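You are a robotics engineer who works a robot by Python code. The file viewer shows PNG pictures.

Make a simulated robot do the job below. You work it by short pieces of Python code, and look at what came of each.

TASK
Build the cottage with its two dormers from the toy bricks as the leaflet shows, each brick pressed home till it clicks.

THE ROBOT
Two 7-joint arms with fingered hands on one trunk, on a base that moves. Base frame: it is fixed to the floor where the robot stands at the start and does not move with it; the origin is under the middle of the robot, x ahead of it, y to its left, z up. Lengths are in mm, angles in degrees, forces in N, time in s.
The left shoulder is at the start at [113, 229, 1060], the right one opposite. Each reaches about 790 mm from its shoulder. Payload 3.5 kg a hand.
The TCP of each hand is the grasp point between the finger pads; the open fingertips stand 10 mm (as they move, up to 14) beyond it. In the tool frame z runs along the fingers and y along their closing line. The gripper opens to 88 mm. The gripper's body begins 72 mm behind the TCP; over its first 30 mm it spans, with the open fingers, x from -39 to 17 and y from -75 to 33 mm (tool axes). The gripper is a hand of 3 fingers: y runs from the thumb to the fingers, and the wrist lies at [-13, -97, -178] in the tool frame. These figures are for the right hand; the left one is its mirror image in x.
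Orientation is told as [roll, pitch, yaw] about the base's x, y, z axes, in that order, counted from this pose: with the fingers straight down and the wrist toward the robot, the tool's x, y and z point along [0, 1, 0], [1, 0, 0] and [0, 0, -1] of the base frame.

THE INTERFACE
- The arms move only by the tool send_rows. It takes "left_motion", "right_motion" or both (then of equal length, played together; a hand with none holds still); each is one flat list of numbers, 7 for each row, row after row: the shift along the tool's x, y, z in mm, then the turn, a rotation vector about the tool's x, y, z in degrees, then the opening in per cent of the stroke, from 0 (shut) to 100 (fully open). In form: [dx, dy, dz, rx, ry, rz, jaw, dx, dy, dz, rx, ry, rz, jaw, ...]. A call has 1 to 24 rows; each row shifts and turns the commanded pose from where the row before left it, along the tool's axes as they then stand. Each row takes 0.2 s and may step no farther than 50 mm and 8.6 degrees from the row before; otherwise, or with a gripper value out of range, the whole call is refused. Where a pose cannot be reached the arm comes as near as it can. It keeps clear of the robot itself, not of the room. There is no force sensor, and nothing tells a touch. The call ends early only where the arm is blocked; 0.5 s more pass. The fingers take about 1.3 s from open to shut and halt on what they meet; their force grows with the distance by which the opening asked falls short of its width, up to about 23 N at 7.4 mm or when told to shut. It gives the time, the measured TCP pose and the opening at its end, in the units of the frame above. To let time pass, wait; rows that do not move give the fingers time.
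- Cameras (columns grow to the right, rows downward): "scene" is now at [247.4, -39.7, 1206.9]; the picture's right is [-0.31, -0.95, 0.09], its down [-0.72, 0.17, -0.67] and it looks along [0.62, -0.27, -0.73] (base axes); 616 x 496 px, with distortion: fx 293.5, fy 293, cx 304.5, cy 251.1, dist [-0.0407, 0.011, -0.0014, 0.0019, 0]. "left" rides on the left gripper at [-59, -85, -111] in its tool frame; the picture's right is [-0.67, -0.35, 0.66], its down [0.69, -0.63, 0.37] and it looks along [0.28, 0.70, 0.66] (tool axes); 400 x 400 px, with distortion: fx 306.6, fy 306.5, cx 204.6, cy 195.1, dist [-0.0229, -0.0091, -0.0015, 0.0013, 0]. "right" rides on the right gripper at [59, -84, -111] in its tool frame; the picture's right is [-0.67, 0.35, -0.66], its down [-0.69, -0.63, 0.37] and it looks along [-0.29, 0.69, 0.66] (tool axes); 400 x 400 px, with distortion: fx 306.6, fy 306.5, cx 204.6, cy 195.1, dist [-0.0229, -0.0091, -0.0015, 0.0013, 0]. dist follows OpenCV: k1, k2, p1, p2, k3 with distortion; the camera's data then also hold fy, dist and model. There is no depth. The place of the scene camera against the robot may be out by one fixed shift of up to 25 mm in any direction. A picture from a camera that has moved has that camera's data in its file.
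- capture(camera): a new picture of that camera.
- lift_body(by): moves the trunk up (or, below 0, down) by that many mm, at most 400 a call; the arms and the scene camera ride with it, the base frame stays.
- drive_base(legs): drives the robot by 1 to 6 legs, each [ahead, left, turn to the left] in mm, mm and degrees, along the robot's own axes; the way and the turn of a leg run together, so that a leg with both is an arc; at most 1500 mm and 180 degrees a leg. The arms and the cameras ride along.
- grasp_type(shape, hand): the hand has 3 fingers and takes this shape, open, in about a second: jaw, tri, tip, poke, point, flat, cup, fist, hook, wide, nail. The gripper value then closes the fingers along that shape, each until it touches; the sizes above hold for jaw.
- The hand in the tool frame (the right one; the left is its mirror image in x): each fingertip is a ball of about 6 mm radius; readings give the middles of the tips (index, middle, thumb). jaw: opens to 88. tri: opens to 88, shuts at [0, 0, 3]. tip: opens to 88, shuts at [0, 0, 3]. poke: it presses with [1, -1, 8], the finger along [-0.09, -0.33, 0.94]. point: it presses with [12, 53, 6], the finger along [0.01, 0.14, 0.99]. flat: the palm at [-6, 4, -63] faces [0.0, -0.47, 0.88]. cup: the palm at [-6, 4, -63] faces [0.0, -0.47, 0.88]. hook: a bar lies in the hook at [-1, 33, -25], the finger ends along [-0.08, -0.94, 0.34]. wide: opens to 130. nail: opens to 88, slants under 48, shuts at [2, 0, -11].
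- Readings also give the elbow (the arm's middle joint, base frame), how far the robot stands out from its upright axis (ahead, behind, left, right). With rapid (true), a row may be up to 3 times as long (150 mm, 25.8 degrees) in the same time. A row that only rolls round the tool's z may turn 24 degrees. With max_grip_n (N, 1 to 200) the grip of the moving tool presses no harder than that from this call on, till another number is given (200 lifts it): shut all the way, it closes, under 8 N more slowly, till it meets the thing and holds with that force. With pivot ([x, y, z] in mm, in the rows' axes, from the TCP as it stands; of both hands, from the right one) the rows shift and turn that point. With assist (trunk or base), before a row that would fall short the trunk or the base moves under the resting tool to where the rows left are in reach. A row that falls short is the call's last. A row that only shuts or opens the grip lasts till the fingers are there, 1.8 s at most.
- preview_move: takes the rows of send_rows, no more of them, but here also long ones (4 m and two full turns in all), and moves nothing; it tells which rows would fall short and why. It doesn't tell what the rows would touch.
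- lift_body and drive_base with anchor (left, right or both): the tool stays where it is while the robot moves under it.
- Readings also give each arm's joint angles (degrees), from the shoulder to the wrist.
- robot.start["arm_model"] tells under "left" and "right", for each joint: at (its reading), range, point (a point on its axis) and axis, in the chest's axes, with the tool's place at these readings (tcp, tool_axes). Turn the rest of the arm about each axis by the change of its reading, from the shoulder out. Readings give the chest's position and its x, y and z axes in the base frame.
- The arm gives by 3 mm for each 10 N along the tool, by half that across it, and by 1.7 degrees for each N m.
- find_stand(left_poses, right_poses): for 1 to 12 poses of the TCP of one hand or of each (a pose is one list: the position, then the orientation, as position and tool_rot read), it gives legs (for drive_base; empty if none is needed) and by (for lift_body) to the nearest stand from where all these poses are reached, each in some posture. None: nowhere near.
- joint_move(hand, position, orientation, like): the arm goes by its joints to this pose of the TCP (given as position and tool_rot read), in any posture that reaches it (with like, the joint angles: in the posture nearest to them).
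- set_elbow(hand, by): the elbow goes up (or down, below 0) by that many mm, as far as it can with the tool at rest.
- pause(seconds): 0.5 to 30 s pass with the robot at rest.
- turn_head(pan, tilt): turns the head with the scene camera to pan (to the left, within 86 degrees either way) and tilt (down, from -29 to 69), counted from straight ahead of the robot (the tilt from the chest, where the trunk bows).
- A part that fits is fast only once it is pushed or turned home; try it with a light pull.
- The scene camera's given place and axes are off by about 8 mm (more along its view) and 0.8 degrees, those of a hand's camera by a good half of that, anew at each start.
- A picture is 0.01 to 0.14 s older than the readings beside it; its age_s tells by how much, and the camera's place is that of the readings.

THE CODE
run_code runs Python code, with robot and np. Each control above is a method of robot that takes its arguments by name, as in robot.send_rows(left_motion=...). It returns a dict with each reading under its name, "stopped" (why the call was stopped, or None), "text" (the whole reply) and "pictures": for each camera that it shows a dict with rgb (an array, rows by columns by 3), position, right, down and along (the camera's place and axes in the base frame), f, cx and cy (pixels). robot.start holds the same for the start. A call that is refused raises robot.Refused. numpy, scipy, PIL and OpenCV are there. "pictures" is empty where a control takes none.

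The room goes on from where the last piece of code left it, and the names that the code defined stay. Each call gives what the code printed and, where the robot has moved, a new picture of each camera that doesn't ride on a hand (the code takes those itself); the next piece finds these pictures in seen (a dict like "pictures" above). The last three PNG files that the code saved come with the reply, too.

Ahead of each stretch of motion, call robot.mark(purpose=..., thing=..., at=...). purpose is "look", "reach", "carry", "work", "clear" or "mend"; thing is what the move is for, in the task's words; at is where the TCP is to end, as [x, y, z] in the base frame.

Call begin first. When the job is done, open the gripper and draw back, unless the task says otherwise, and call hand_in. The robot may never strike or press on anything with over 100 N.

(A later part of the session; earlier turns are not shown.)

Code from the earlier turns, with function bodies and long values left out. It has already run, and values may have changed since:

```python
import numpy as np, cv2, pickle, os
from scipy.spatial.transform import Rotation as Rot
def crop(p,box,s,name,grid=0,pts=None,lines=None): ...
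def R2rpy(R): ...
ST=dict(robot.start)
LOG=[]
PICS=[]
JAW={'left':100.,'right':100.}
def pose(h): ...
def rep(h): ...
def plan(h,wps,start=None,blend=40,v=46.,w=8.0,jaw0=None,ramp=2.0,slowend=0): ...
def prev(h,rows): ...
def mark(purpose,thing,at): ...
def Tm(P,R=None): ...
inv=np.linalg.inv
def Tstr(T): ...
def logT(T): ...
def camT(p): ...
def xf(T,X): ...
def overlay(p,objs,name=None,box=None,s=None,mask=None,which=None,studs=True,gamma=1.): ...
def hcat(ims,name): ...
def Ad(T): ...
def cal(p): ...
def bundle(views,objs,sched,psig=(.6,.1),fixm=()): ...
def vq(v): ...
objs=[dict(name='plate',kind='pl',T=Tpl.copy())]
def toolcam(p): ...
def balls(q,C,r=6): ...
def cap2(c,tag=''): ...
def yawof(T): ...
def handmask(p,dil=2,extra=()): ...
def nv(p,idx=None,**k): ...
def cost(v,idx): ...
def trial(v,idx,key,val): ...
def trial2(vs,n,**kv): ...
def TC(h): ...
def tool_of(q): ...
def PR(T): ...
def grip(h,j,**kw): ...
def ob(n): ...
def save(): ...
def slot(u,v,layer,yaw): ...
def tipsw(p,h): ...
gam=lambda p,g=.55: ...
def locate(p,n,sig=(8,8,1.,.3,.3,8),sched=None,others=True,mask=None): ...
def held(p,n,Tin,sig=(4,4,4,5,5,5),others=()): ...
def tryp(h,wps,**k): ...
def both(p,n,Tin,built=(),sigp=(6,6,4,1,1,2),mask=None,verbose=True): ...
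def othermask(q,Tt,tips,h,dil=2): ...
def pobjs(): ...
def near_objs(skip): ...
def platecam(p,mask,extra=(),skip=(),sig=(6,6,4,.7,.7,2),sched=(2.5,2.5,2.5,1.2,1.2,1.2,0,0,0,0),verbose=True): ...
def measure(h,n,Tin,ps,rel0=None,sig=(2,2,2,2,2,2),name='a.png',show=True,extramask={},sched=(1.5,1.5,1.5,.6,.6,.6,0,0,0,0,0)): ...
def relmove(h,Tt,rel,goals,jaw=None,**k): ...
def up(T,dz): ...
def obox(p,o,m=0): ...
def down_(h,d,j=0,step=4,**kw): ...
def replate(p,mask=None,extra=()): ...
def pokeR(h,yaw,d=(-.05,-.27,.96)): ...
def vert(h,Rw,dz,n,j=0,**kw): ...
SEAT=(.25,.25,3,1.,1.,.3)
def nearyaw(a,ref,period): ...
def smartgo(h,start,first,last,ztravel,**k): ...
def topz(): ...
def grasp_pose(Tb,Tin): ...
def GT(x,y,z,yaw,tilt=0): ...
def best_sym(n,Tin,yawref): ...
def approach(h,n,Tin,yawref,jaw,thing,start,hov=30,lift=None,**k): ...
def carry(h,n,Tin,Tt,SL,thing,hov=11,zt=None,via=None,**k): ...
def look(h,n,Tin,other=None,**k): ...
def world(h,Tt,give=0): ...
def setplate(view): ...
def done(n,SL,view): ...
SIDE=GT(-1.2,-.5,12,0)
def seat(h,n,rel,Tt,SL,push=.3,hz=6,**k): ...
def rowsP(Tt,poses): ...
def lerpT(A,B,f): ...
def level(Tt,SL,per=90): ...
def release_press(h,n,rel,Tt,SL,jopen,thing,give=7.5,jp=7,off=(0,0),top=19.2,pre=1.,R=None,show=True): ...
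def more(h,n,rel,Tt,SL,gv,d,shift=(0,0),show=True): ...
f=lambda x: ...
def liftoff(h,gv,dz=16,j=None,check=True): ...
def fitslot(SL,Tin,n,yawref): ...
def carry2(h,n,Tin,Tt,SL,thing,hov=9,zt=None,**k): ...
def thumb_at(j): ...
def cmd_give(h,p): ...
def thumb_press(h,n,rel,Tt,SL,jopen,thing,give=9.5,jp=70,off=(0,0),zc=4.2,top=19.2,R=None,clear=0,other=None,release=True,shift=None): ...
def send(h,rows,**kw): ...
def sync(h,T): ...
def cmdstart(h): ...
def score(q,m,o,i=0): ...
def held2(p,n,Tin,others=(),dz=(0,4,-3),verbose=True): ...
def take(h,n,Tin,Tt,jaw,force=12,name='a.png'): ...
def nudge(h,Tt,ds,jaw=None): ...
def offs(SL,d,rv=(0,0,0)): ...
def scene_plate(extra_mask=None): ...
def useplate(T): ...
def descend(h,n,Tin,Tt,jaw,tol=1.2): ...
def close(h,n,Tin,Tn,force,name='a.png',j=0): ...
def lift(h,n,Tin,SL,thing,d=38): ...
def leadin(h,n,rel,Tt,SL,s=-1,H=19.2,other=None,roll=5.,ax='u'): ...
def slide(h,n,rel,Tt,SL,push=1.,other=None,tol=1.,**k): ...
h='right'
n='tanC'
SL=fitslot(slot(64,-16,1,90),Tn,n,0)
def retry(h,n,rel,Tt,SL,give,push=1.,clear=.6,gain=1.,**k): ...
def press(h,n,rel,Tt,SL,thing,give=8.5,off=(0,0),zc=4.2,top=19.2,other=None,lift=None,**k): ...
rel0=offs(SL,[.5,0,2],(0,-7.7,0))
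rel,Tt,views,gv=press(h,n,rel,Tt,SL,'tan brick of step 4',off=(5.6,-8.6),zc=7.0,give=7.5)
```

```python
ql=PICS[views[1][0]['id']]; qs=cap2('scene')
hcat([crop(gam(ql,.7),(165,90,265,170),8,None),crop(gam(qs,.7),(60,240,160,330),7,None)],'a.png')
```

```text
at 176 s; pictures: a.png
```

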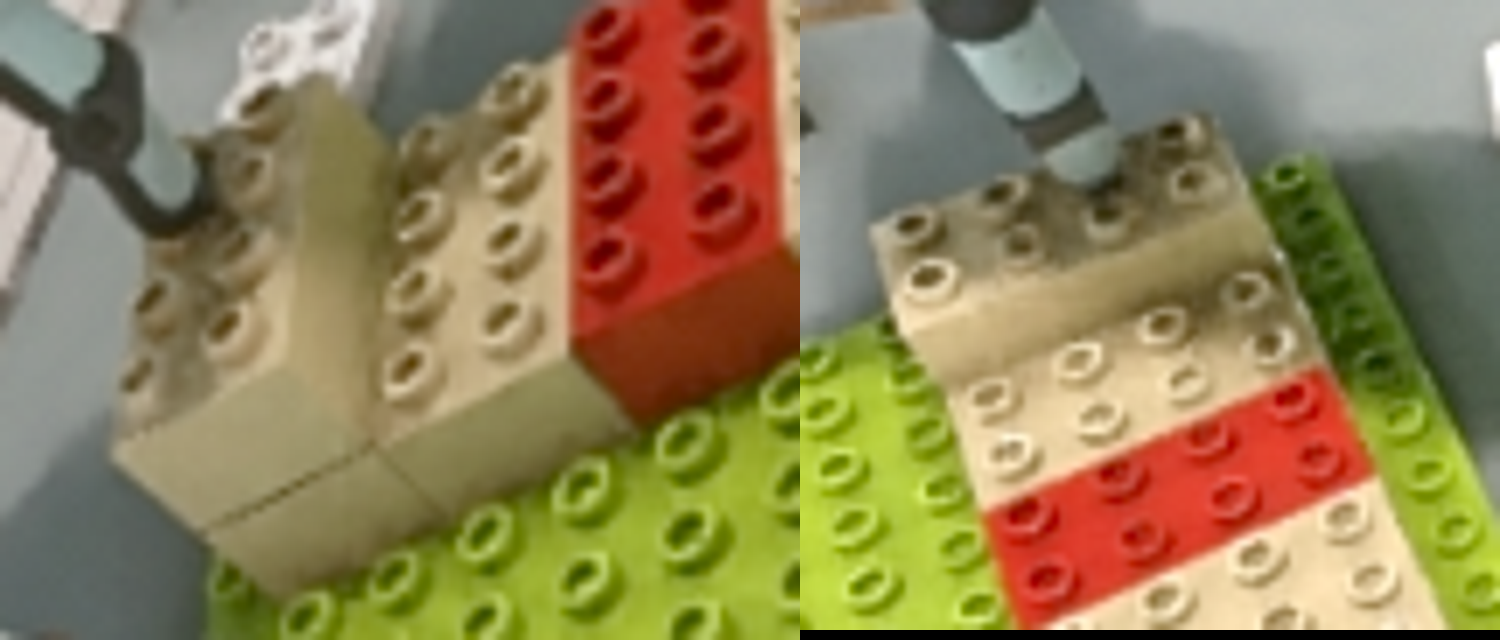

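```python
mark('work','tan brick of step 4',xf(objs[0]['T'],[101.5,-16,51]))
nudge(h,Tt,[(0,0,5),(0,0,6),(0,0,3),(-2.5,5,0),(-2.5,4.5,-2)])
rel,Tt,views=look(h,n,inv(Tt)@rel,rel0=up(SL,.5),sig=SEAT); print('off',logT(inv(SL)@rel),'thumb',xf(Tt,ST[h+'_fingertips'][2])); setplate(views[0])
ql0=PICS[views[1][0]['id']]
assert abs(logT(inv(SL)@rel)[2])<1.2
rel,Tt,views,gv=press(h,n,rel,Tt,SL,'tan brick of step 4',off=(0,1),give=9.5)
ql=PICS[views[1][0]['id']]
hcat([crop(gam(q_,.7),(165,90,265,170),8,None) for q_ in (ql0,ql)],'b.png')
```

```text
right t 177.7 P [816.0, 56.8, 890.7] rot [0.3, 0.0, 18.9] w 63.5 tips [[6.1, 35.7, 4.3], [-10.2, 35.9, 4.0], [-0.5, -37.2, 3.1]] q [101.0, 6.5, -53.0, 61.3, 71.9, -96.3, 80.0] stopped None
plate in right [ 0.13 -2.   -0.24  0.62 -0.15  0.09] sd [0.13 0.13 0.43] last 0.03 md 8.3
plate in left [ 2.35 -0.56  0.8  -0.12 -0.07 -0.11] sd [0.06 0.17 0.12] last 0.03 md 10.4
tanC [64.24 -15.99 26.27 | -0.03 -0.33 90.03] moved [ 0.01 -0.24  0.17 -0.03 -0.33  0.03] sd [0.11 0.09 0.15 0.25 0.21 0.11] last 0.02 md 8.6 n 1424
in hand [0.27 -37.16 32.24 | 179.78 0.69 -1.29]
tool [101.49 -16.87 58.40 | -179.82 0.37 88.74]
off [ 0.01 -0.24  0.67 -0.03 -0.33  0.03] thumb [ 64.28 -16.57  55.42]
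plate [713.75 37.53 831.60 | 0.62 -0.15 20.23]
right t 178.8 P [813.8, 58.6, 885.3] rot [0.5, 1.3, 18.9] w 60.7 tips [[6.1, 35.7, 4.3], [-10.2, 35.9, 4.0], [-1.0, -36.0, 2.7]] q [100.7, 5.6, -52.9, 59.5, 72.1, -95.9, 79.1] stopped None
plate in right [-0.28  1.71 -0.24  0.81 -0.2   0.23] sd [0.11 0.11 0.35] last 0.01 md 8.0
plate in left [ 1.57  1.63 -0.87 -0.08  0.01  0.02] sd [0.06 0.17 0.12] last 0.01 md 11.0
tanC [64.10 -16.00 26.26 | -0.56 0.72 89.87] moved [ 0.01 -0.1  -0.14 -0.55  0.72 -0.13] sd [0.11 0.09 0.16 0.25 0.2  0.11] last 0.03 md 8.8 n 1358
in hand [-1.26 -35.24 27.28 | 178.07 -0.48 -1.28]
tool [100.01 -15.51 52.68 | -178.63 0.27 88.58]
off [ 0.   -0.1   0.66 -0.55  0.72 -0.13] give 10.2 thumb [-0.06  0.38 25.25]
at 179 s; pictures: scene, a.png, b.png
```

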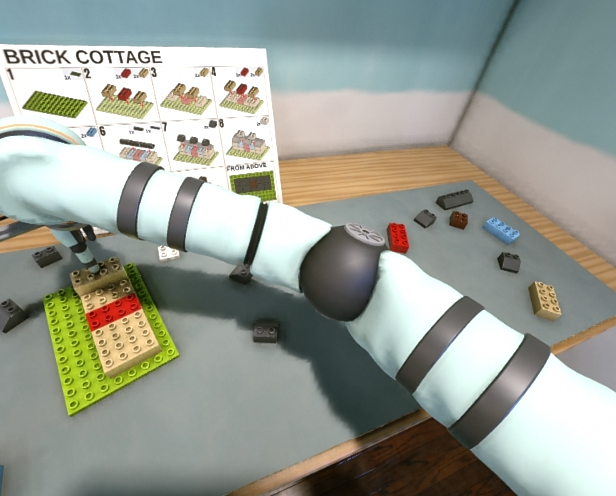

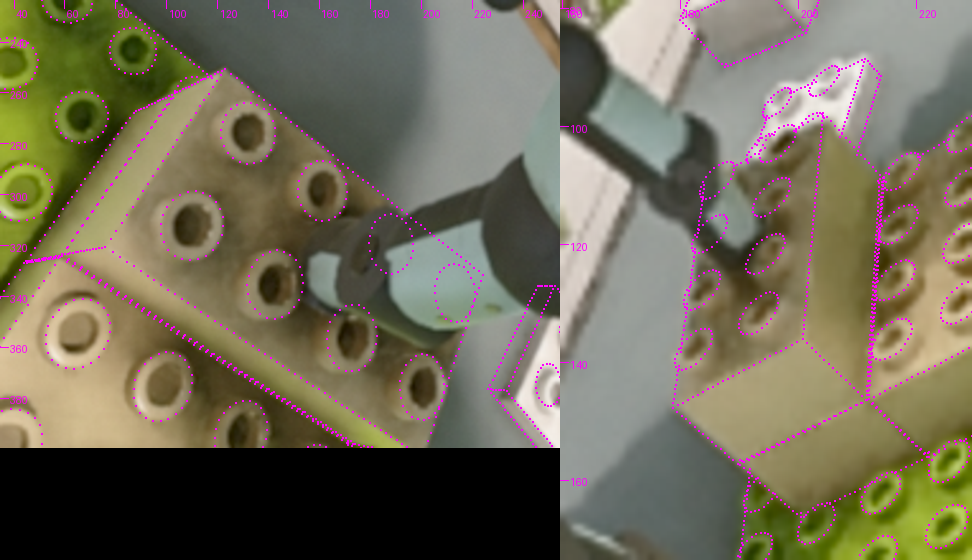

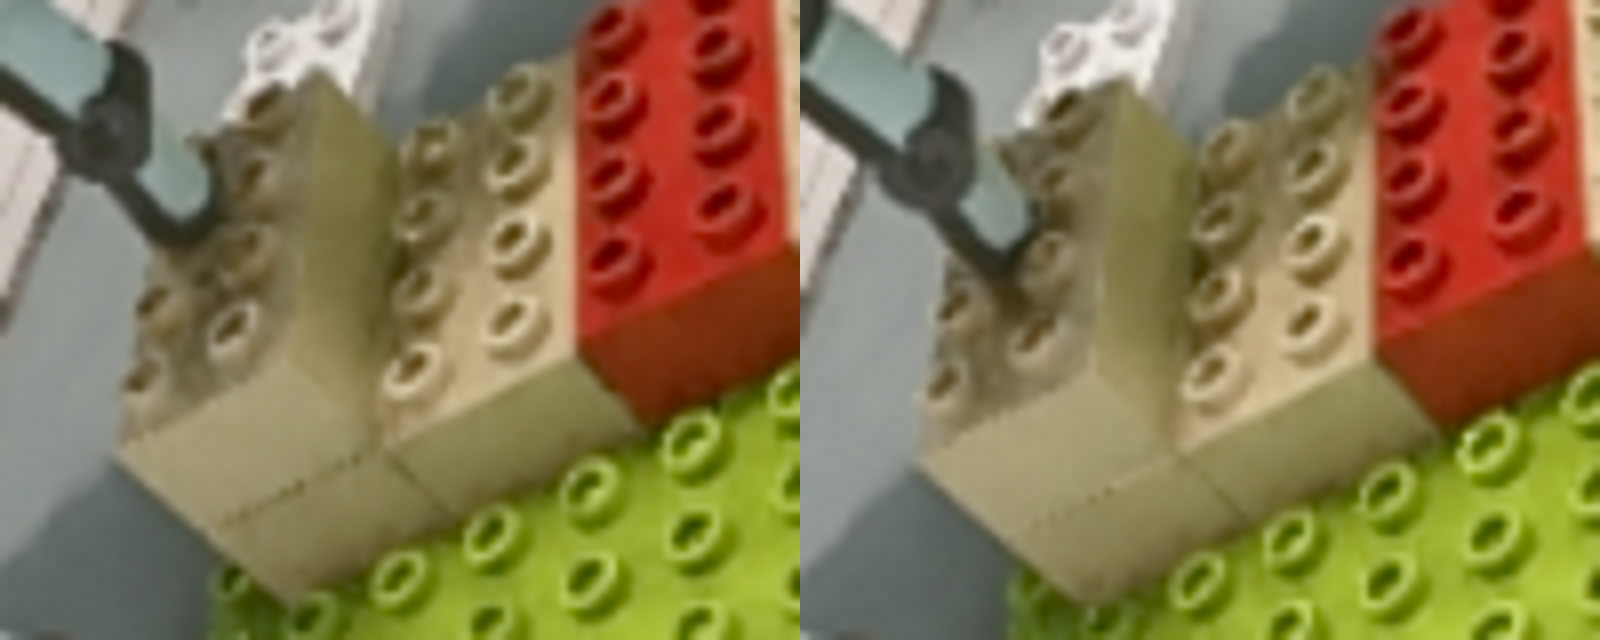

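```python
done('tanC',SL,views[0])
Rw=(objs[0]['T']@Tt)[:3,:3]; P,_=pose(h); D=np.array([-13.,-36,0]); mark('mend','base plate',P+D)
ds=[(0,0,4.),(0,0,3.2)]+[D*f for f in (.1,.2,.25,.25,.15,.05)]
send(h,[list(Rw.T@np.array(d,float))+[0,0,0,70] for d in ds]); rep(h)
useplate(Tm(D*.95)@objs[0]['T'])
p=cap2('left'); q=platecam(p,handmask(p),sig=(10,10,2,.5,.5,4),sched=(5,3,1.5,0)); T=camT(cal(p))@inv(camT(q)); print(Tstr(T)); overlay(q,pobjs(),'b.png',s=3); useplate(T)
rel,Tt,views=look(h,n,inv(Tt)@rel,rel0=up(SL,.5),sig=SEAT); print('thumb',xf(Tt,ST[h+'_fingertips'][2])); setplate(views[0])
```

```text
plate [712.88 39.02 831.62 | 0.81 -0.19 20.47]
right t 180.9 P [801.2, 24.7, 884.9] rot [0.5, 0.4, 18.8] w 62.2 tips [[6.1, 35.7, 4.3], [-10.2, 35.9, 4.0], [1.4, -39.4, 1.7]] q [96.1, 12.8, -52.6, 73.9, 74.0, -102.1, 85.4] stopped None
plate in left [-0.44  5.63 -0.08 -0.16 -0.12 -3.  ] sd [0.05 0.16 0.11] last 0.04 md 10.4
[698.37 10.05 831.76 | -0.16 -0.12 17.47]
plate in right [-0.87 -0.52  1.32  0.25 -0.42  0.31] sd [0.07 0.07 0.16] last 0.03 md 7.8
plate in left [ 0.01 -0.03 -0.09 -0.19 -0.12  0.01] sd [0.05 0.17 0.11] last 0.02 md 10.6
tanC [64.05 -15.99 25.75 | -0.29 -0.00 89.96] moved [ 0.01 -0.05 -0.35 -0.29 -0.   -0.04] sd [0.1  0.1  0.14 0.27 0.2  0.11] last 0.03 md 7.7 n 1191
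in hand [1.23 -39.29 26.67 | 178.96 -0.30 1.15]
tool [103.71 -16.60 51.90 | -179.25 -0.32 91.11]
thumb [ 64.27 -15.95  50.72]
plate [697.71 9.28 833.18 | 0.25 -0.42 17.78]
at 181 s; pictures: scene, b.png, a.png
```

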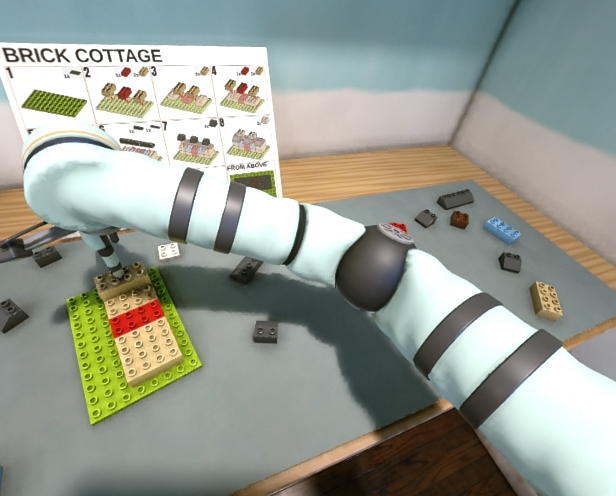

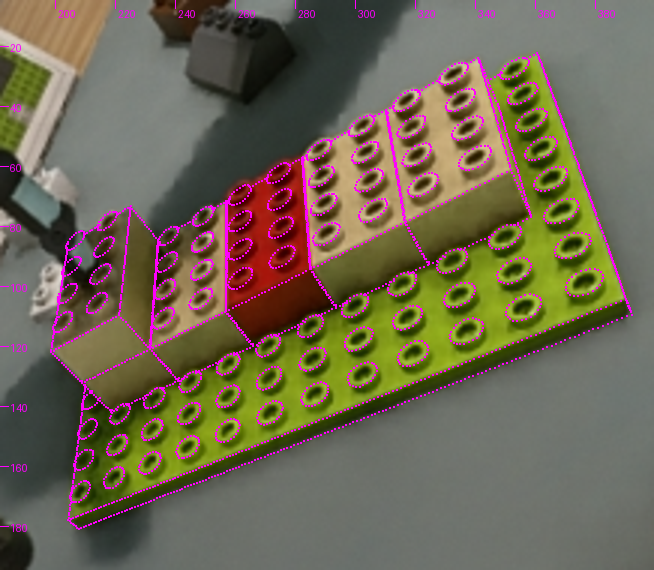

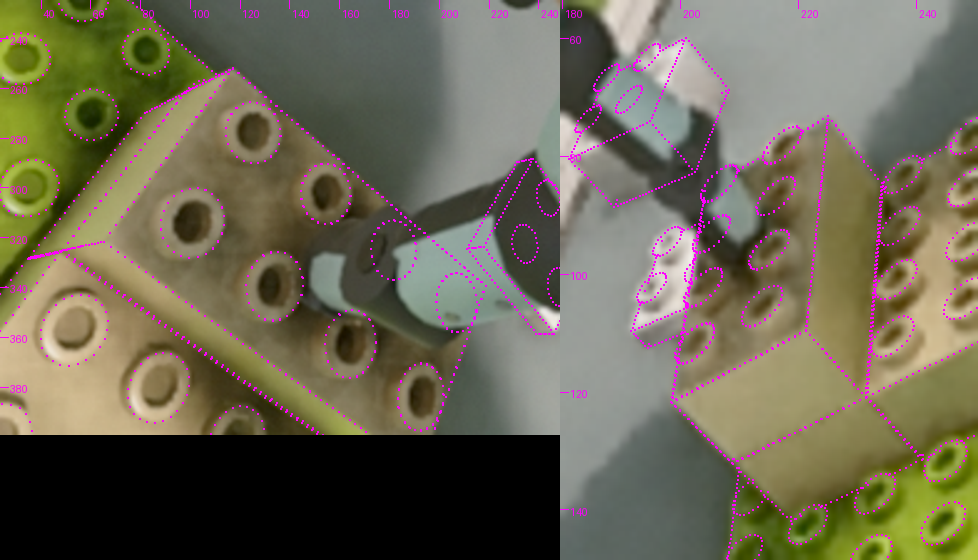

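```python
def hover_thumb(h,n,rel,Tt,SL,jopen,thing,jp=70,off=(0,0),top=19.2,R=None,clear=0,other=None,release=True,shift=None,gap=3.):
    """let go, rise, bring the thumb over the pressing spot (off in plate axes); look"""
    R=level(Tt,SL) if R is None else R; lift=max(rel[2,3]-SL[2,3],0); zt=SL[2,3]+lift+top+4+6+gap
    C=np.r_[SL[:2,3]+off,zt]-R@thumb_at(jp); U=Tm(C+[0,0,2.5+clear],R); ctr=(inv(Tt)@rel)[1,3] if shift is None else shift
    mark('work',thing,xf(objs[0]['T'],C-[0,0,gap+4+lift])); poses=[]; B=Tt
    if release:
        B=Tm(Tt[:3,3]+Tt[:3,:3]@[0,np.clip(ctr+.7,-4,4)*.7,0]+[0,0,1.5],Tt[:3,:3]); send(h,[[0,0,0,0,0,0,jopen]]); poses=[(B,jopen)]
    V=Tm([B[0,3],B[1,3],U[2,3]+2],lerpT(B,U,.3)[:3,:3])
    s,seq=plan(h,[PR(V)+(jopen,),PR(U)+(jp,),(C,R,jp)],start=PR(B),v=20,w=7,blend=6,ramp=1.2,jaw0=jopen)
    rows=rowsP(Tt,poses+[(Tm(P,Rr),j) for P,Rr,j in seq]); t=prev(h,rows)
    if not t.startswith('every row'): print(t); raise RuntimeError('unreachable')
    send(h,rows,max_grip_n=200); rep(h)
    rel,Tt,views=look(h,n,inv(Tt)@rel,other=other,rel0=rel,sig=(1,1,3,4,3,1.5)); print('off',logT(inv(SL)@rel),'thumb',xf(Tt,ST[h+'_fingertips'][2])-SL[:3,3]); return rel,Tt,views
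h='right'; n='redB'
sync(h,objs[0]['T']@Tt); st=cmdstart(h); print(st[0],R2rpy(st[1]))
Tt=approach(h,n,SIDE,67,50,'red brick of step 4',st,hov=30,lift=55,blend=22)
p,q,T=scene_plate()
```

```text
aim minus tracked [-0.59 -1.76 -1.6 ]
[800.93  23.37 882.14] [ 0.32  0.74 18.89]
grasp [ 784.57 -462.82  843.85] [ 0.   -0.   67.24]
15 rows; err [-0.07 -0.88 -6.25]
right t 184.9 P [784.5, -463.7, 867.6] rot [-0.3, -0.5, 67.6] w 44.4 tips [[4.6, 28.5, 3.5], [-8.9, 28.7, 4.1], [0.1, -29.2, 3.1]] q [53.7, 63.9, -9.1, 79.6, 130.3, -108.8, -16.3] stopped None
redB [786.66 -464.91 832.22 | -0.21 0.02 157.21] moved [-1.54  0.62  0.37 -0.21  0.02 -0.03] sd [0.12 0.19 0.25 0.2  0.21 0.19] last 0.02 md 5.8 n 6596
in tool [-3.91 -0.29 35.36 | -179.64 0.19 0.36]
plate in scene [ 0.2  -1.01  0.01 -0.07 -0.03 -0.71] sd [0.18 0.06 0.23] last 0.03 md 11.2
plate (scene) [698.20 8.37 831.86 | -0.07 -0.03 17.07]
at 185 s; pictures: scene, a.png
```

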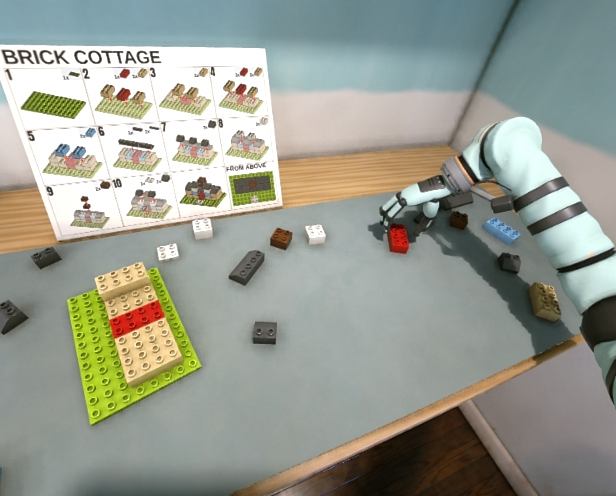

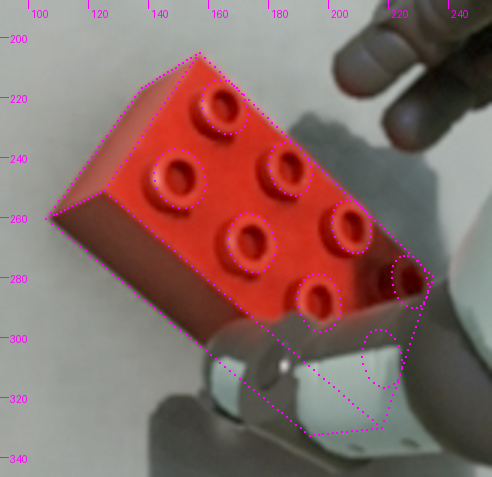

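```python
useplate(T)
Tt,Tn=descend(h,n,SIDE,Tt,50)
Tt,Tn=close(h,n,SIDE,Tn,6)
t=np.array(ST[h+'_fingertips']); assert t[:2,1].mean()-t[2,1]<38.5 and Tn[2,3]<17.5
SL=fitslot(slot(0,-16,1,90),Tn,n,0); print(Tstr(SL))
Tt,Tn=lift(h,n,Tn,SL,'red brick of step 4')
```

```text
right t 186.2 P [787.2, -463.0, 848.3] rot [-0.3, -0.2, 67.0] w 44.4 tips [[4.6, 28.5, 3.5], [-8.9, 28.7, 4.1], [0.1, -29.2, 3.1]] q [52.6, 62.2, -9.3, 78.6, 127.4, -107.2, -18.2] stopped None
in hand [-0.48 -1.10 15.04 | 179.64 0.10 -0.08] md 5.2 world [786.74 -464.84 831.97 | -0.44 0.17 157.11]
right t 187.6 P [787.5, -462.7, 844.0] rot [-0.3, -0.2, 67.0] w 19.1 tips [[4.5, 15.0, 4.1], [-10.1, 14.3, 4.5], [-0.6, -20.9, 3.1]] q [52.4, 62.0, -9.2, 78.5, 127.1, -107.0, -18.5] stopped None
in hand [-0.72 -2.60 13.33 | 179.66 0.24 2.48] md 4.8 world [786.87 -466.86 832.92 | -0.39 0.04 154.53]
tips apart 35.5
[0.00 -16.00 25.60 | 0.00 0.00 90.00]
right t 189.0 P [788.2, -465.1, 882.7] rot [-0.3, -0.2, 67.0] w 19.3 tips [[4.9, 15.4, 3.2], [-10.0, 14.8, 3.5], [0.3, -18.2, 2.6]] q [56.6, 64.9, -10.7, 78.3, 131.4, -109.9, -14.8] stopped None
in hand [-0.73 -2.21 12.49 | -179.36 -0.29 2.41] md 4.3 world [787.78 -466.86 868.94 | 0.58 0.64 154.58]
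tips apart 33.3
at 189 s; pictures: scene, a.png, b.png
```

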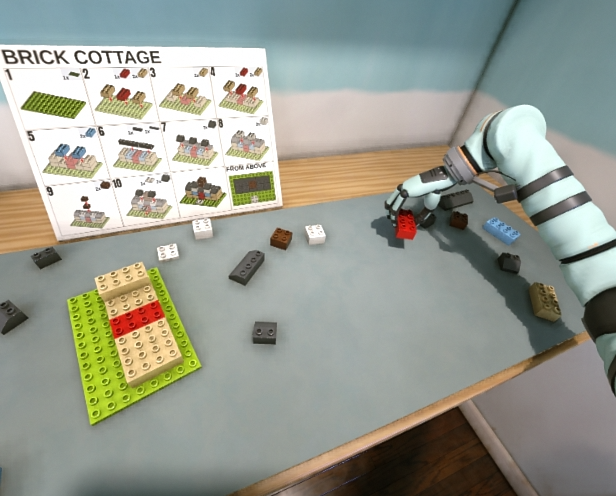

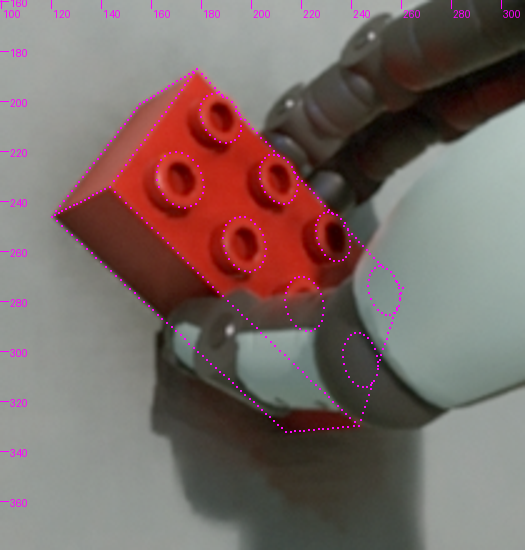

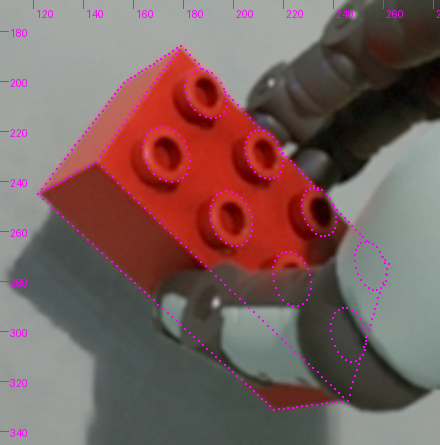

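```python
Tin=Tn
carry2(h,n,Tin,Tt,SL,'red brick of step 4',hov=12)
rel,Tt,views=look(h,n,Tin,sig=(3,3,3,3,3,3)); print('off',logT(inv(SL)@rel)); setplate(views[0])
```

```text
goal [704.62  -5.6  869.97] [ 0.27 -0.65 19.47]
14 rows; err [-1.22 -1.5   1.53]
right t 192.9 P [703.4, -7.1, 883.5] rot [0.2, -0.6, 19.6] w 19.3 tips [[4.9, 15.4, 3.2], [-9.8, 15.2, 2.7], [0.3, -18.2, 2.6]] q [95.0, 23.4, -60.2, 104.2, 84.3, -114.6, 110.4] stopped None
plate in right [-1.71 -1.82  1.4   0.17 -0.08  0.09] sd [0.05 0.03 0.08] last 0.03 md 7.5
plate in left [ 0.76 -0.16 -0.22 -0.12 -0.17 -0.02] sd [0.06 0.18 0.12] last 0.04 md 11.3
redB [-1.66 -17.31 38.22 | -0.13 -0.56 91.61] moved [ 0.26  0.34  0.56 -0.43 -0.74  1.34] sd [0.1  0.13 0.13 0.36 0.2  0.16] last 0.02 md 5.6 n 1230
in hand [-0.47 -2.54 11.94 | -179.79 0.45 1.07]
tool [0.79 -16.75 50.18 | 179.65 -0.10 92.68]
off [-1.31  1.66 12.62 -0.13 -0.56  1.61]
plate [697.08 6.12 833.24 | 0.17 -0.08 17.17]
at 193 s; pictures: scene, a.png
```

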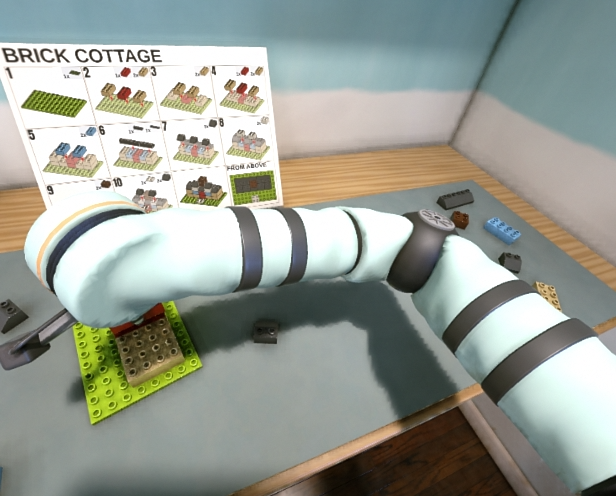

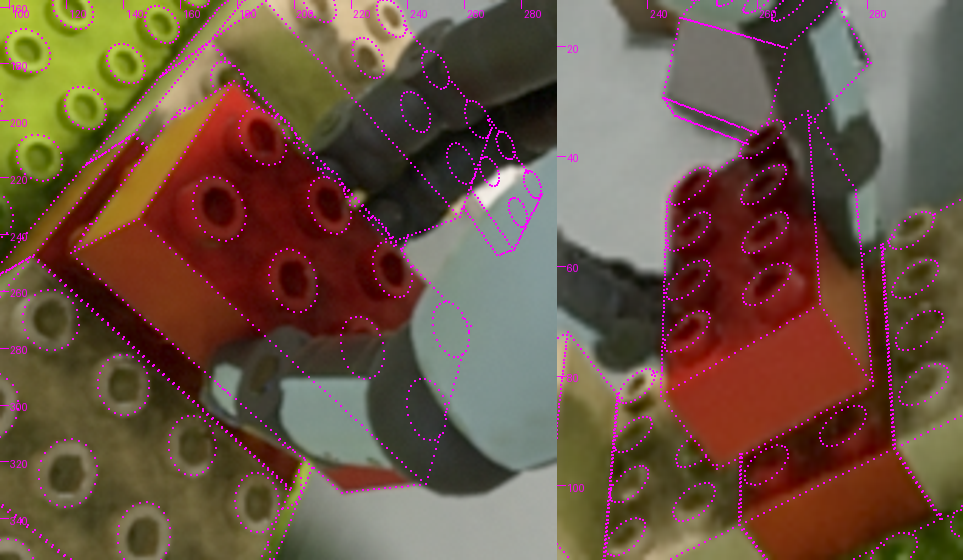

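```python
def seat2(h,n,rel,Tt,SL,push=1.5,hz=6.3,other=None,tol=.9):
    Tin=inv(Tt)@rel
    relmove(h,Tt,rel,[up(SL,hz)],v=4,w=1.5,ramp=1)
    rel,Tt,views=look(h,n,Tin,other=other,sig=(2,2,2,2,2,2),show=False); d=logT(inv(SL)@rel); print('off',d); Tin=inv(Tt)@rel
    z=d[2]; G=lerpT(rel,up(SL,z),.85); goals=([up(G,min(0,5.3-z))] if (np.abs(d[:2]).max()>.5 or abs(d[5])>.6) else [])+[up(G,-z+(z+push)/2-.7),up(G,-z+push)]
    send(h,rowsP(Tt,[(g@inv(Tin),JAW[h]) for g in goals])); rep(h)
    rel,Tt,views=look(h,n,Tin,other=other,rel0=up(SL,3),sig=(1.5,1.5,5,3,2,1.5)); print('off',logT(inv(SL)@rel)); return rel,Tt,views
rel,Tt,views=seat2(h,n,rel,Tt,SL)
```

```text
right t 193.8 P [706.3, -5.4, 878.3] rot [-0.6, -0.4, 17.9] w 19.3 tips [[4.9, 15.4, 3.2], [-9.8, 15.2, 2.7], [0.3, -18.2, 2.6]] q [95.5, 22.1, -61.5, 102.6, 84.1, -115.6, 112.6] stopped None
plate in right [ 0.22  2.28  0.77  0.35 -0.12 -0.11] sd [0.05 0.03 0.08] last 0.02 md 7.0
plate in left [ 2.5   1.85 -0.15 -0.15 -0.2  -0.08] sd [0.06 0.18 0.12] last 0.03 md 10.7
redB [0.75 -14.66 31.89 | 0.18 0.18 89.64] moved [ 0.11  0.15 -0.04  0.17 -0.24 -0.15] sd [0.11 0.14 0.13 0.35 0.2  0.16] last 0.02 md 4.7 n 1228
in hand [-0.36 -2.69 11.98 | -179.62 0.70 1.22]
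tool [3.39 -14.07 43.87 | 179.82 0.88 90.86]
off [ 1.34 -0.75  6.29  0.18  0.17 -0.36]
right t 194.7 P [704.0, -5.5, 875.1] rot [-0.3, -0.8, 17.8] w 19.8 tips [[5.0, 14.1, 3.0], [-9.8, 15.2, 2.7], [-1.0, -19.2, 3.1]] q [94.8, 22.1, -61.7, 102.9, 82.9, -115.0, 112.5] stopped None
plate in right [ 0.29  3.16  0.47  0.4  -0.06 -0.14] sd [0.05 0.03 0.08] last 0.02 md 7.5
plate in left [ 4.15  2.61  0.23 -0.   -0.18 -0.12] sd [0.06 0.18 0.12] last 0.01 md 10.0
redB [-0.65 -15.66 30.00 | -1.44 0.20 90.16] moved [ 0.35  0.63  1.4  -1.44  0.2   0.16] sd [0.11 0.14 0.14 0.37 0.2  0.17] last 0.02 md 4.8 n 1227
in hand [-1.30 -2.95 10.84 | 179.14 0.26 0.79]
tool [2.17 -14.22 40.85 | 179.43 0.47 90.95]
off [ 0.34  0.65  4.4  -1.44  0.2   0.16]
at 195 s; pictures: scene, a.png
```

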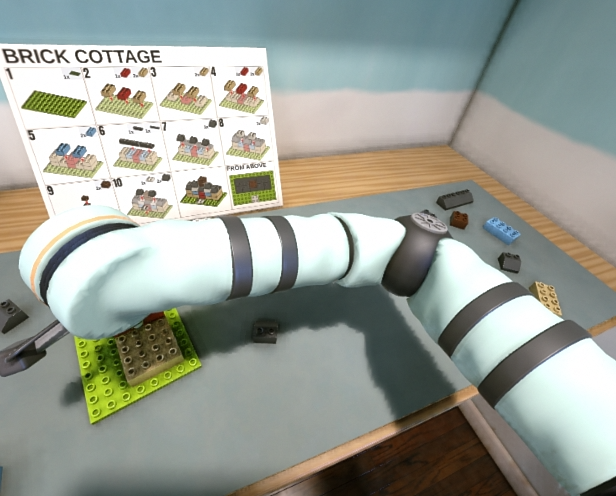

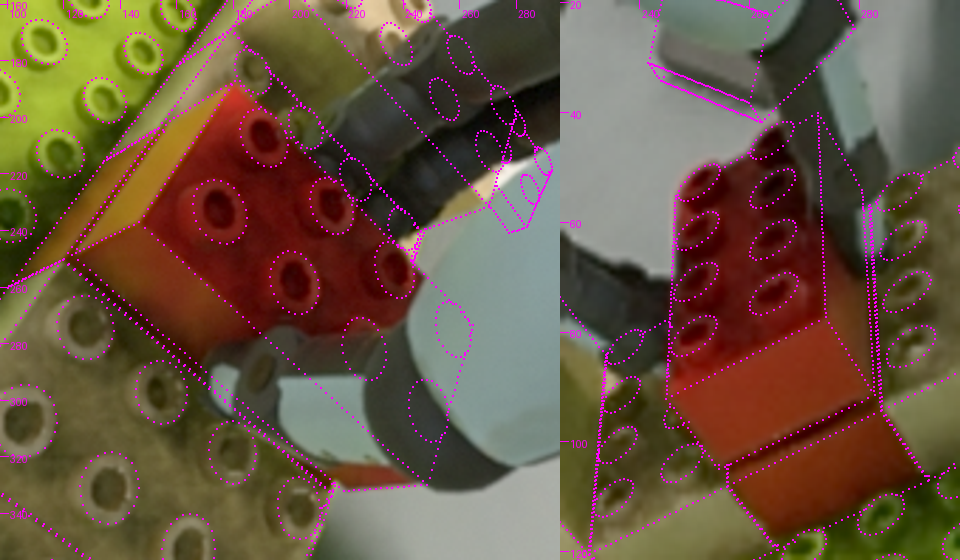

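```python
setplate(views[0])
rel,Tt,views=retry(h,n,rel,Tt,SL,1.7,push=1.8,clear=.3,gain=1.)
```

```text
plate [696.35 9.19 832.27 | 0.40 -0.06 17.03]
right t 195.6 P [705.7, -4.8, 874.4] rot [0.4, 0.6, 17.9] w 17.7 tips [[5.0, 14.1, 3.0], [-9.3, 15.2, 4.2], [-1.0, -19.2, 3.1]] q [94.9, 22.0, -61.2, 101.8, 84.3, -114.5, 111.7] stopped None
plate in right [ 0.62  0.04  0.75  0.27 -0.06  0.04] sd [0.05 0.03 0.07] last 0.04 md 7.6
plate in left [ 4.59  0.02  0.16 -0.   -0.17  0.06] sd [0.06 0.18 0.12] last 0.02 md 11.2
redB [-0.78 -15.51 30.12 | -1.09 0.22 90.20] moved [ 0.49  0.76  1.53 -1.09  0.22  0.2 ] sd [0.11 0.14 0.14 0.36 0.2  0.17] last 0.04 md 5.1 n 1185
in hand [-1.18 -2.97 10.56 | 178.00 -0.25 0.57]
tool [2.34 -14.30 40.63 | -179.10 -0.04 90.76]
off [ 0.49  0.78  4.52 -1.09  0.22  0.2 ]
at 196 s; pictures: scene, a.png
```

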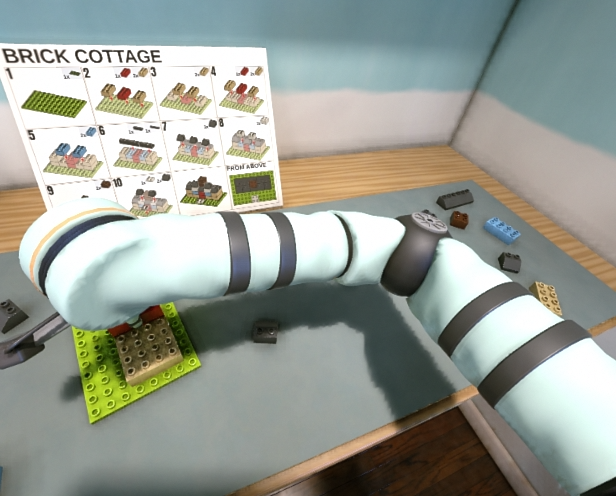

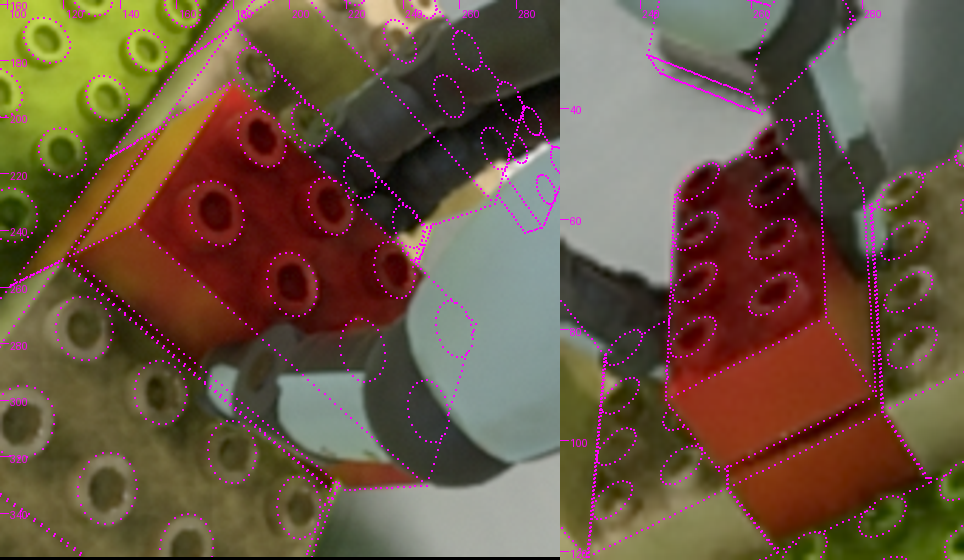

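```python
setplate(views[0]); Tin=inv(Tt)@rel
nudge(h,Tt,[(0,0,3.2),(.9,-.5,.3)])
rel,Tt,views=look(h,n,Tin,sig=(2,2,2,2,2,2)); d=logT(inv(SL)@rel); print('off',d)
```

```text
plate [696.94 9.41 832.60 | 0.27 -0.06 17.07]
right t 196.4 P [707.2, -4.3, 874.8] rot [0.3, 0.8, 17.9] w 17.4 tips [[5.0, 14.1, 3.0], [-9.3, 15.2, 4.2], [0.2, -19.2, 4.0]] q [95.1, 22.1, -61.1, 101.6, 84.6, -114.5, 111.4] stopped None
plate in right [ 1.38 -1.3   0.26  0.33 -0.14  0.11] sd [0.05 0.03 0.07] last 0.00 md 7.4
plate in left [ 4.85  1.15  0.17 -0.08 -0.06  0.1 ] sd [0.06 0.18 0.12] last 0.01 md 11.3
redB [-0.81 -15.49 30.15 | -1.18 0.20 90.24] moved [ 0.47 -0.03 -0.77 -0.23 -0.06 -0.01] sd [0.11 0.14 0.14 0.37 0.2  0.17] last 0.03 md 5.0 n 1191
in hand [-0.70 -2.91 11.33 | 177.77 -0.19 0.57]
tool [2.30 -14.74 41.43 | -178.95 0.00 90.81]
off [ 0.51  0.81  4.55 -1.18  0.2   0.24]
at 196 s; pictures: scene, a.png
```

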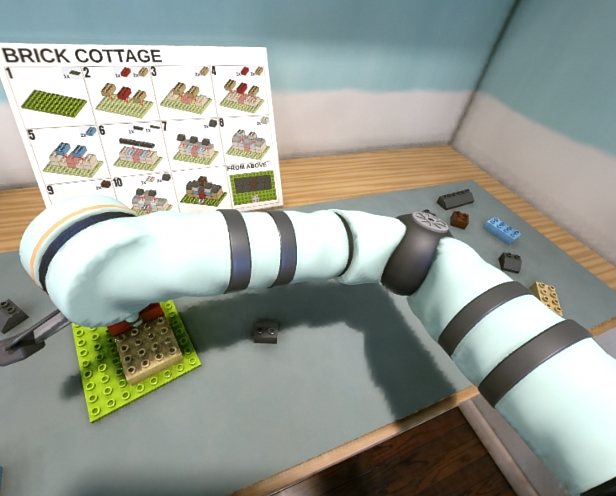

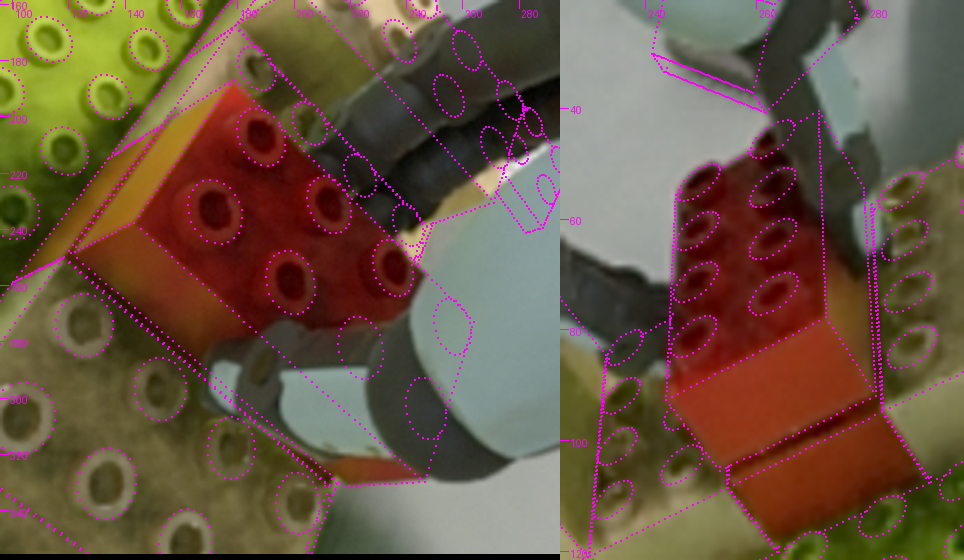

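```python
setplate(views[0]); print(cmd_give(h,PICS[views[0][0]['id']]))
for i in (-4,-3,-2,-1): print([np.round(r,2).tolist() for r in LOG[i][1]], LOG[i][2]['right_position'])
ql=PICS[views[1][0]['id']]; qr=PICS[views[0][0]['id']]
hcat([crop(gam(ql,.6),(235,40,305,125),9,None),crop(gam(qr,.6),(100,170,260,350),4.2,None)],'a.png')
```

```text
plate [698.63 8.56 832.12 | 0.33 -0.14 17.19]
[-1.62 -1.02 -1.  ]
[[0.32, 0.43, 1.59, 0.04, -0.14, 0.4, 0.0], [0.65, 0.86, 3.17, 0.07, -0.28, 0.8, 0.0], [0.34, 0.43, 1.58, 0.04, -0.14, 0.4, 0.0]] [706.3, -5.4, 878.3]
[[-1.13, -0.69, 1.0, -0.16, 0.15, -0.3, 0.0], [0.03, -0.01, 2.1, 0.0, 0.0, 0.0, 0.0], [0.02, -0.01, 1.69, 0.0, 0.0, 0.0, 0.0]] [704.0, -5.5, 875.1]
[[-0.14, 0.29, -1.83, 0.43, 0.07, 0.04, 0.0], [-0.28, 0.64, -0.1, 1.01, 0.16, 0.1, 0.0], [0.01, 0.02, 1.6, 0.0, 0.0, 0.0, 0.0], [0.01, 0.02, 1.3, 0.0, 0.0, 0.0, 0.0]] [705.7, -4.8, 874.4]
[[0.0, -0.05, -3.2, 0.0, 0.0, 0.0, 0.0], [-0.51, 0.89, -0.31, 0.0, 0.0, 0.0, 0.0]] [707.2, -4.3, 874.8]
at 196 s; pictures: scene, a.png
```

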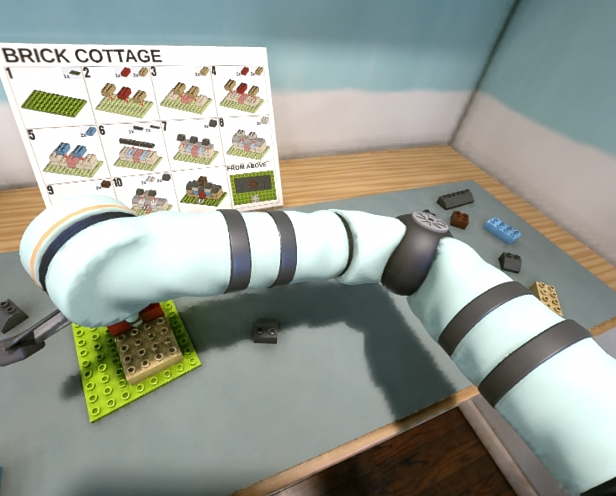

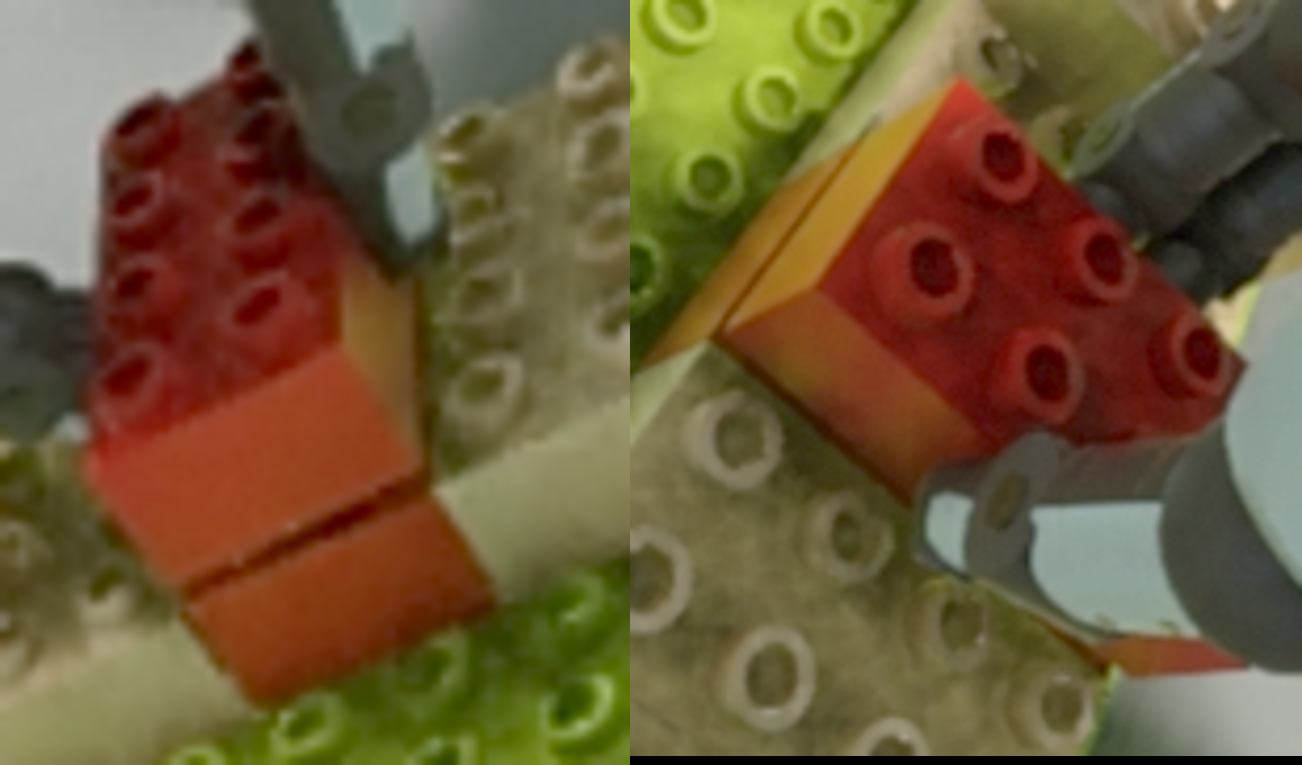

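```python
def tiltR(R,a): return R@Rot.from_euler('x',-a,degrees=True).as_matrix()
sync(h,objs[0]['T']@Tt)
rel=up(SL,3.4)
rel,Tt,views=hover_thumb(h,n,rel,Tt,SL,46,'red brick of step 4',R=tiltR(level(Tt,SL),12)); setplate(views[0])
```

```text
right t 199.5 P [741.9, 4.7, 904.4] rot [0.3, -12.2, 17.6] w 61.5 tips [[4.2, 36.1, 4.2], [-9.2, 37.0, 3.3], [0.3, -36.5, 2.5]] q [95.1, 22.3, -60.2, 102.4, 70.5, -111.0, 109.1] stopped None
plate in right [-0.49  1.3   1.42  0.36 -0.05 -0.07] sd [0.12 0.05 0.18] last 0.02 md 6.7
plate in left [ 3.48  2.42  0.02  0.02  0.   -0.06] sd [0.06 0.19 0.13] last 0.03 md 11.3
redB [-1.08 -15.44 30.14 | -0.45 0.24 90.02] moved [ 0.56  1.08  1.16 -0.45  0.24  0.02] sd [0.08 0.08 0.11 0.19 0.14 0.11] last 0.02 md 6.0 n 1913
in hand [1.54 -46.80 31.63 | -168.47 -0.30 0.33]
tool [38.14 -16.70 70.80 | 168.02 0.01 90.40]
off [ 0.56  1.08  4.54 -0.45  0.24  0.02] thumb [ 2.95 -0.65 35.18]
plate [697.78 9.65 833.27 | 0.36 -0.05 17.12]
at 199 s; pictures: scene, a.png
```

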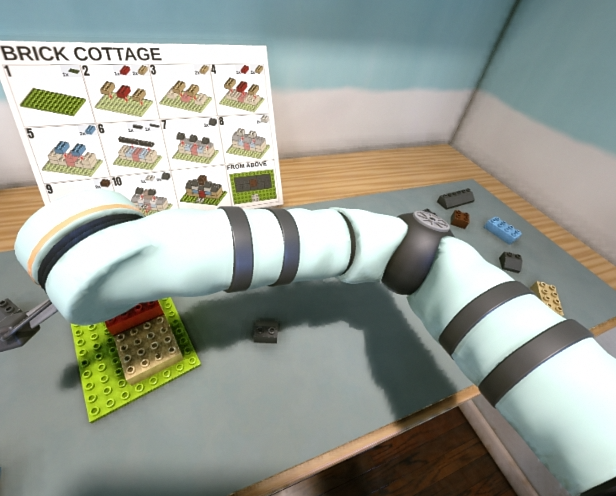

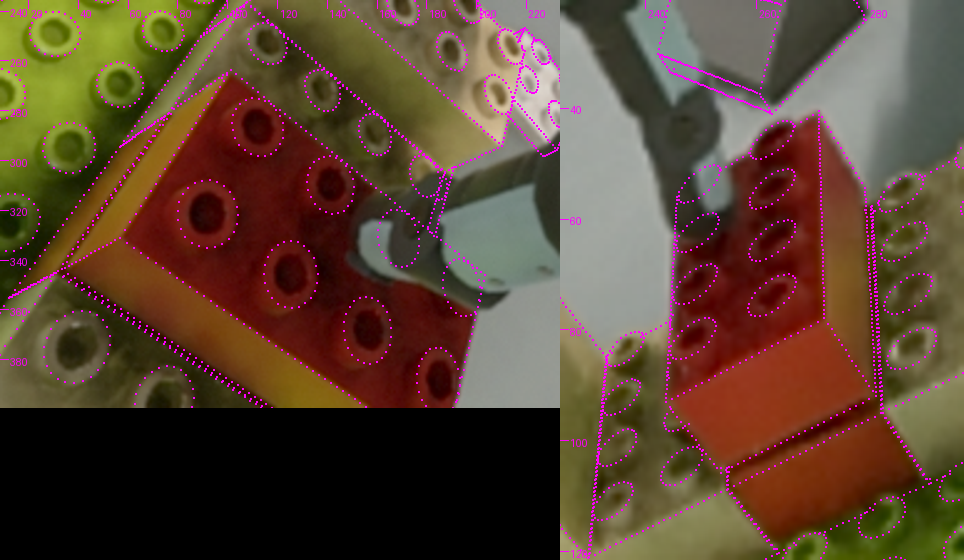

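```python
rel,Tt,views,gv=press(h,n,rel,Tt,SL,'red brick of step 4',off=(0,0),give=8.5,zc=5.); setplate(views[0])
def seam(view,T,kind,name='b.png',m=14,s=8):
    q=view[0]; b=obox(q,dict(kind=kind,T=T),m); return crop(gam(q,.6),b,min(s,760/max(b[2]-b[0],b[3]-b[1])),name)
hcat([seam(v,SL,'b4',None) for v in views],'b.png')
```

```text
right t 201.0 P [734.2, 4.6, 894.3] rot [0.5, -11.0, 17.5] w 59.9 tips [[4.2, 36.1, 4.2], [-9.2, 37.0, 3.3], [-1.2, -37.0, 1.6]] q [94.1, 21.8, -60.6, 102.3, 70.4, -110.7, 109.2] stopped None
plate in right [-0.11 -1.4   0.58  0.31  0.05 -0.04] sd [0.1  0.04 0.15] last 0.01 md 7.5
plate in left [ 3.26 -0.04  0.71 -0.02 -0.05  0.01] sd [0.06 0.18 0.13] last 0.03 md 9.9
redB [-0.77 -15.71 27.77 | -8.44 -0.20 90.07] moved [ 0.3   0.65  1.42 -8.44 -0.22  0.13] sd [0.09 0.09 0.12 0.23 0.16 0.1 ] last 0.02 md 6.1 n 1570
in hand [-0.82 -38.97 26.80 | -177.54 -0.09 0.43]
tool [32.42 -14.72 61.46 | 169.10 -0.21 90.51]
off [ 0.29  0.77  2.17 -8.44 -0.21  0.06] give 10.1 thumb [-3.6  -0.21 27.29]
plate [698.07 8.27 832.42 | 0.31 0.05 17.08]
at 201 s; pictures: scene, a.png, b.png
```

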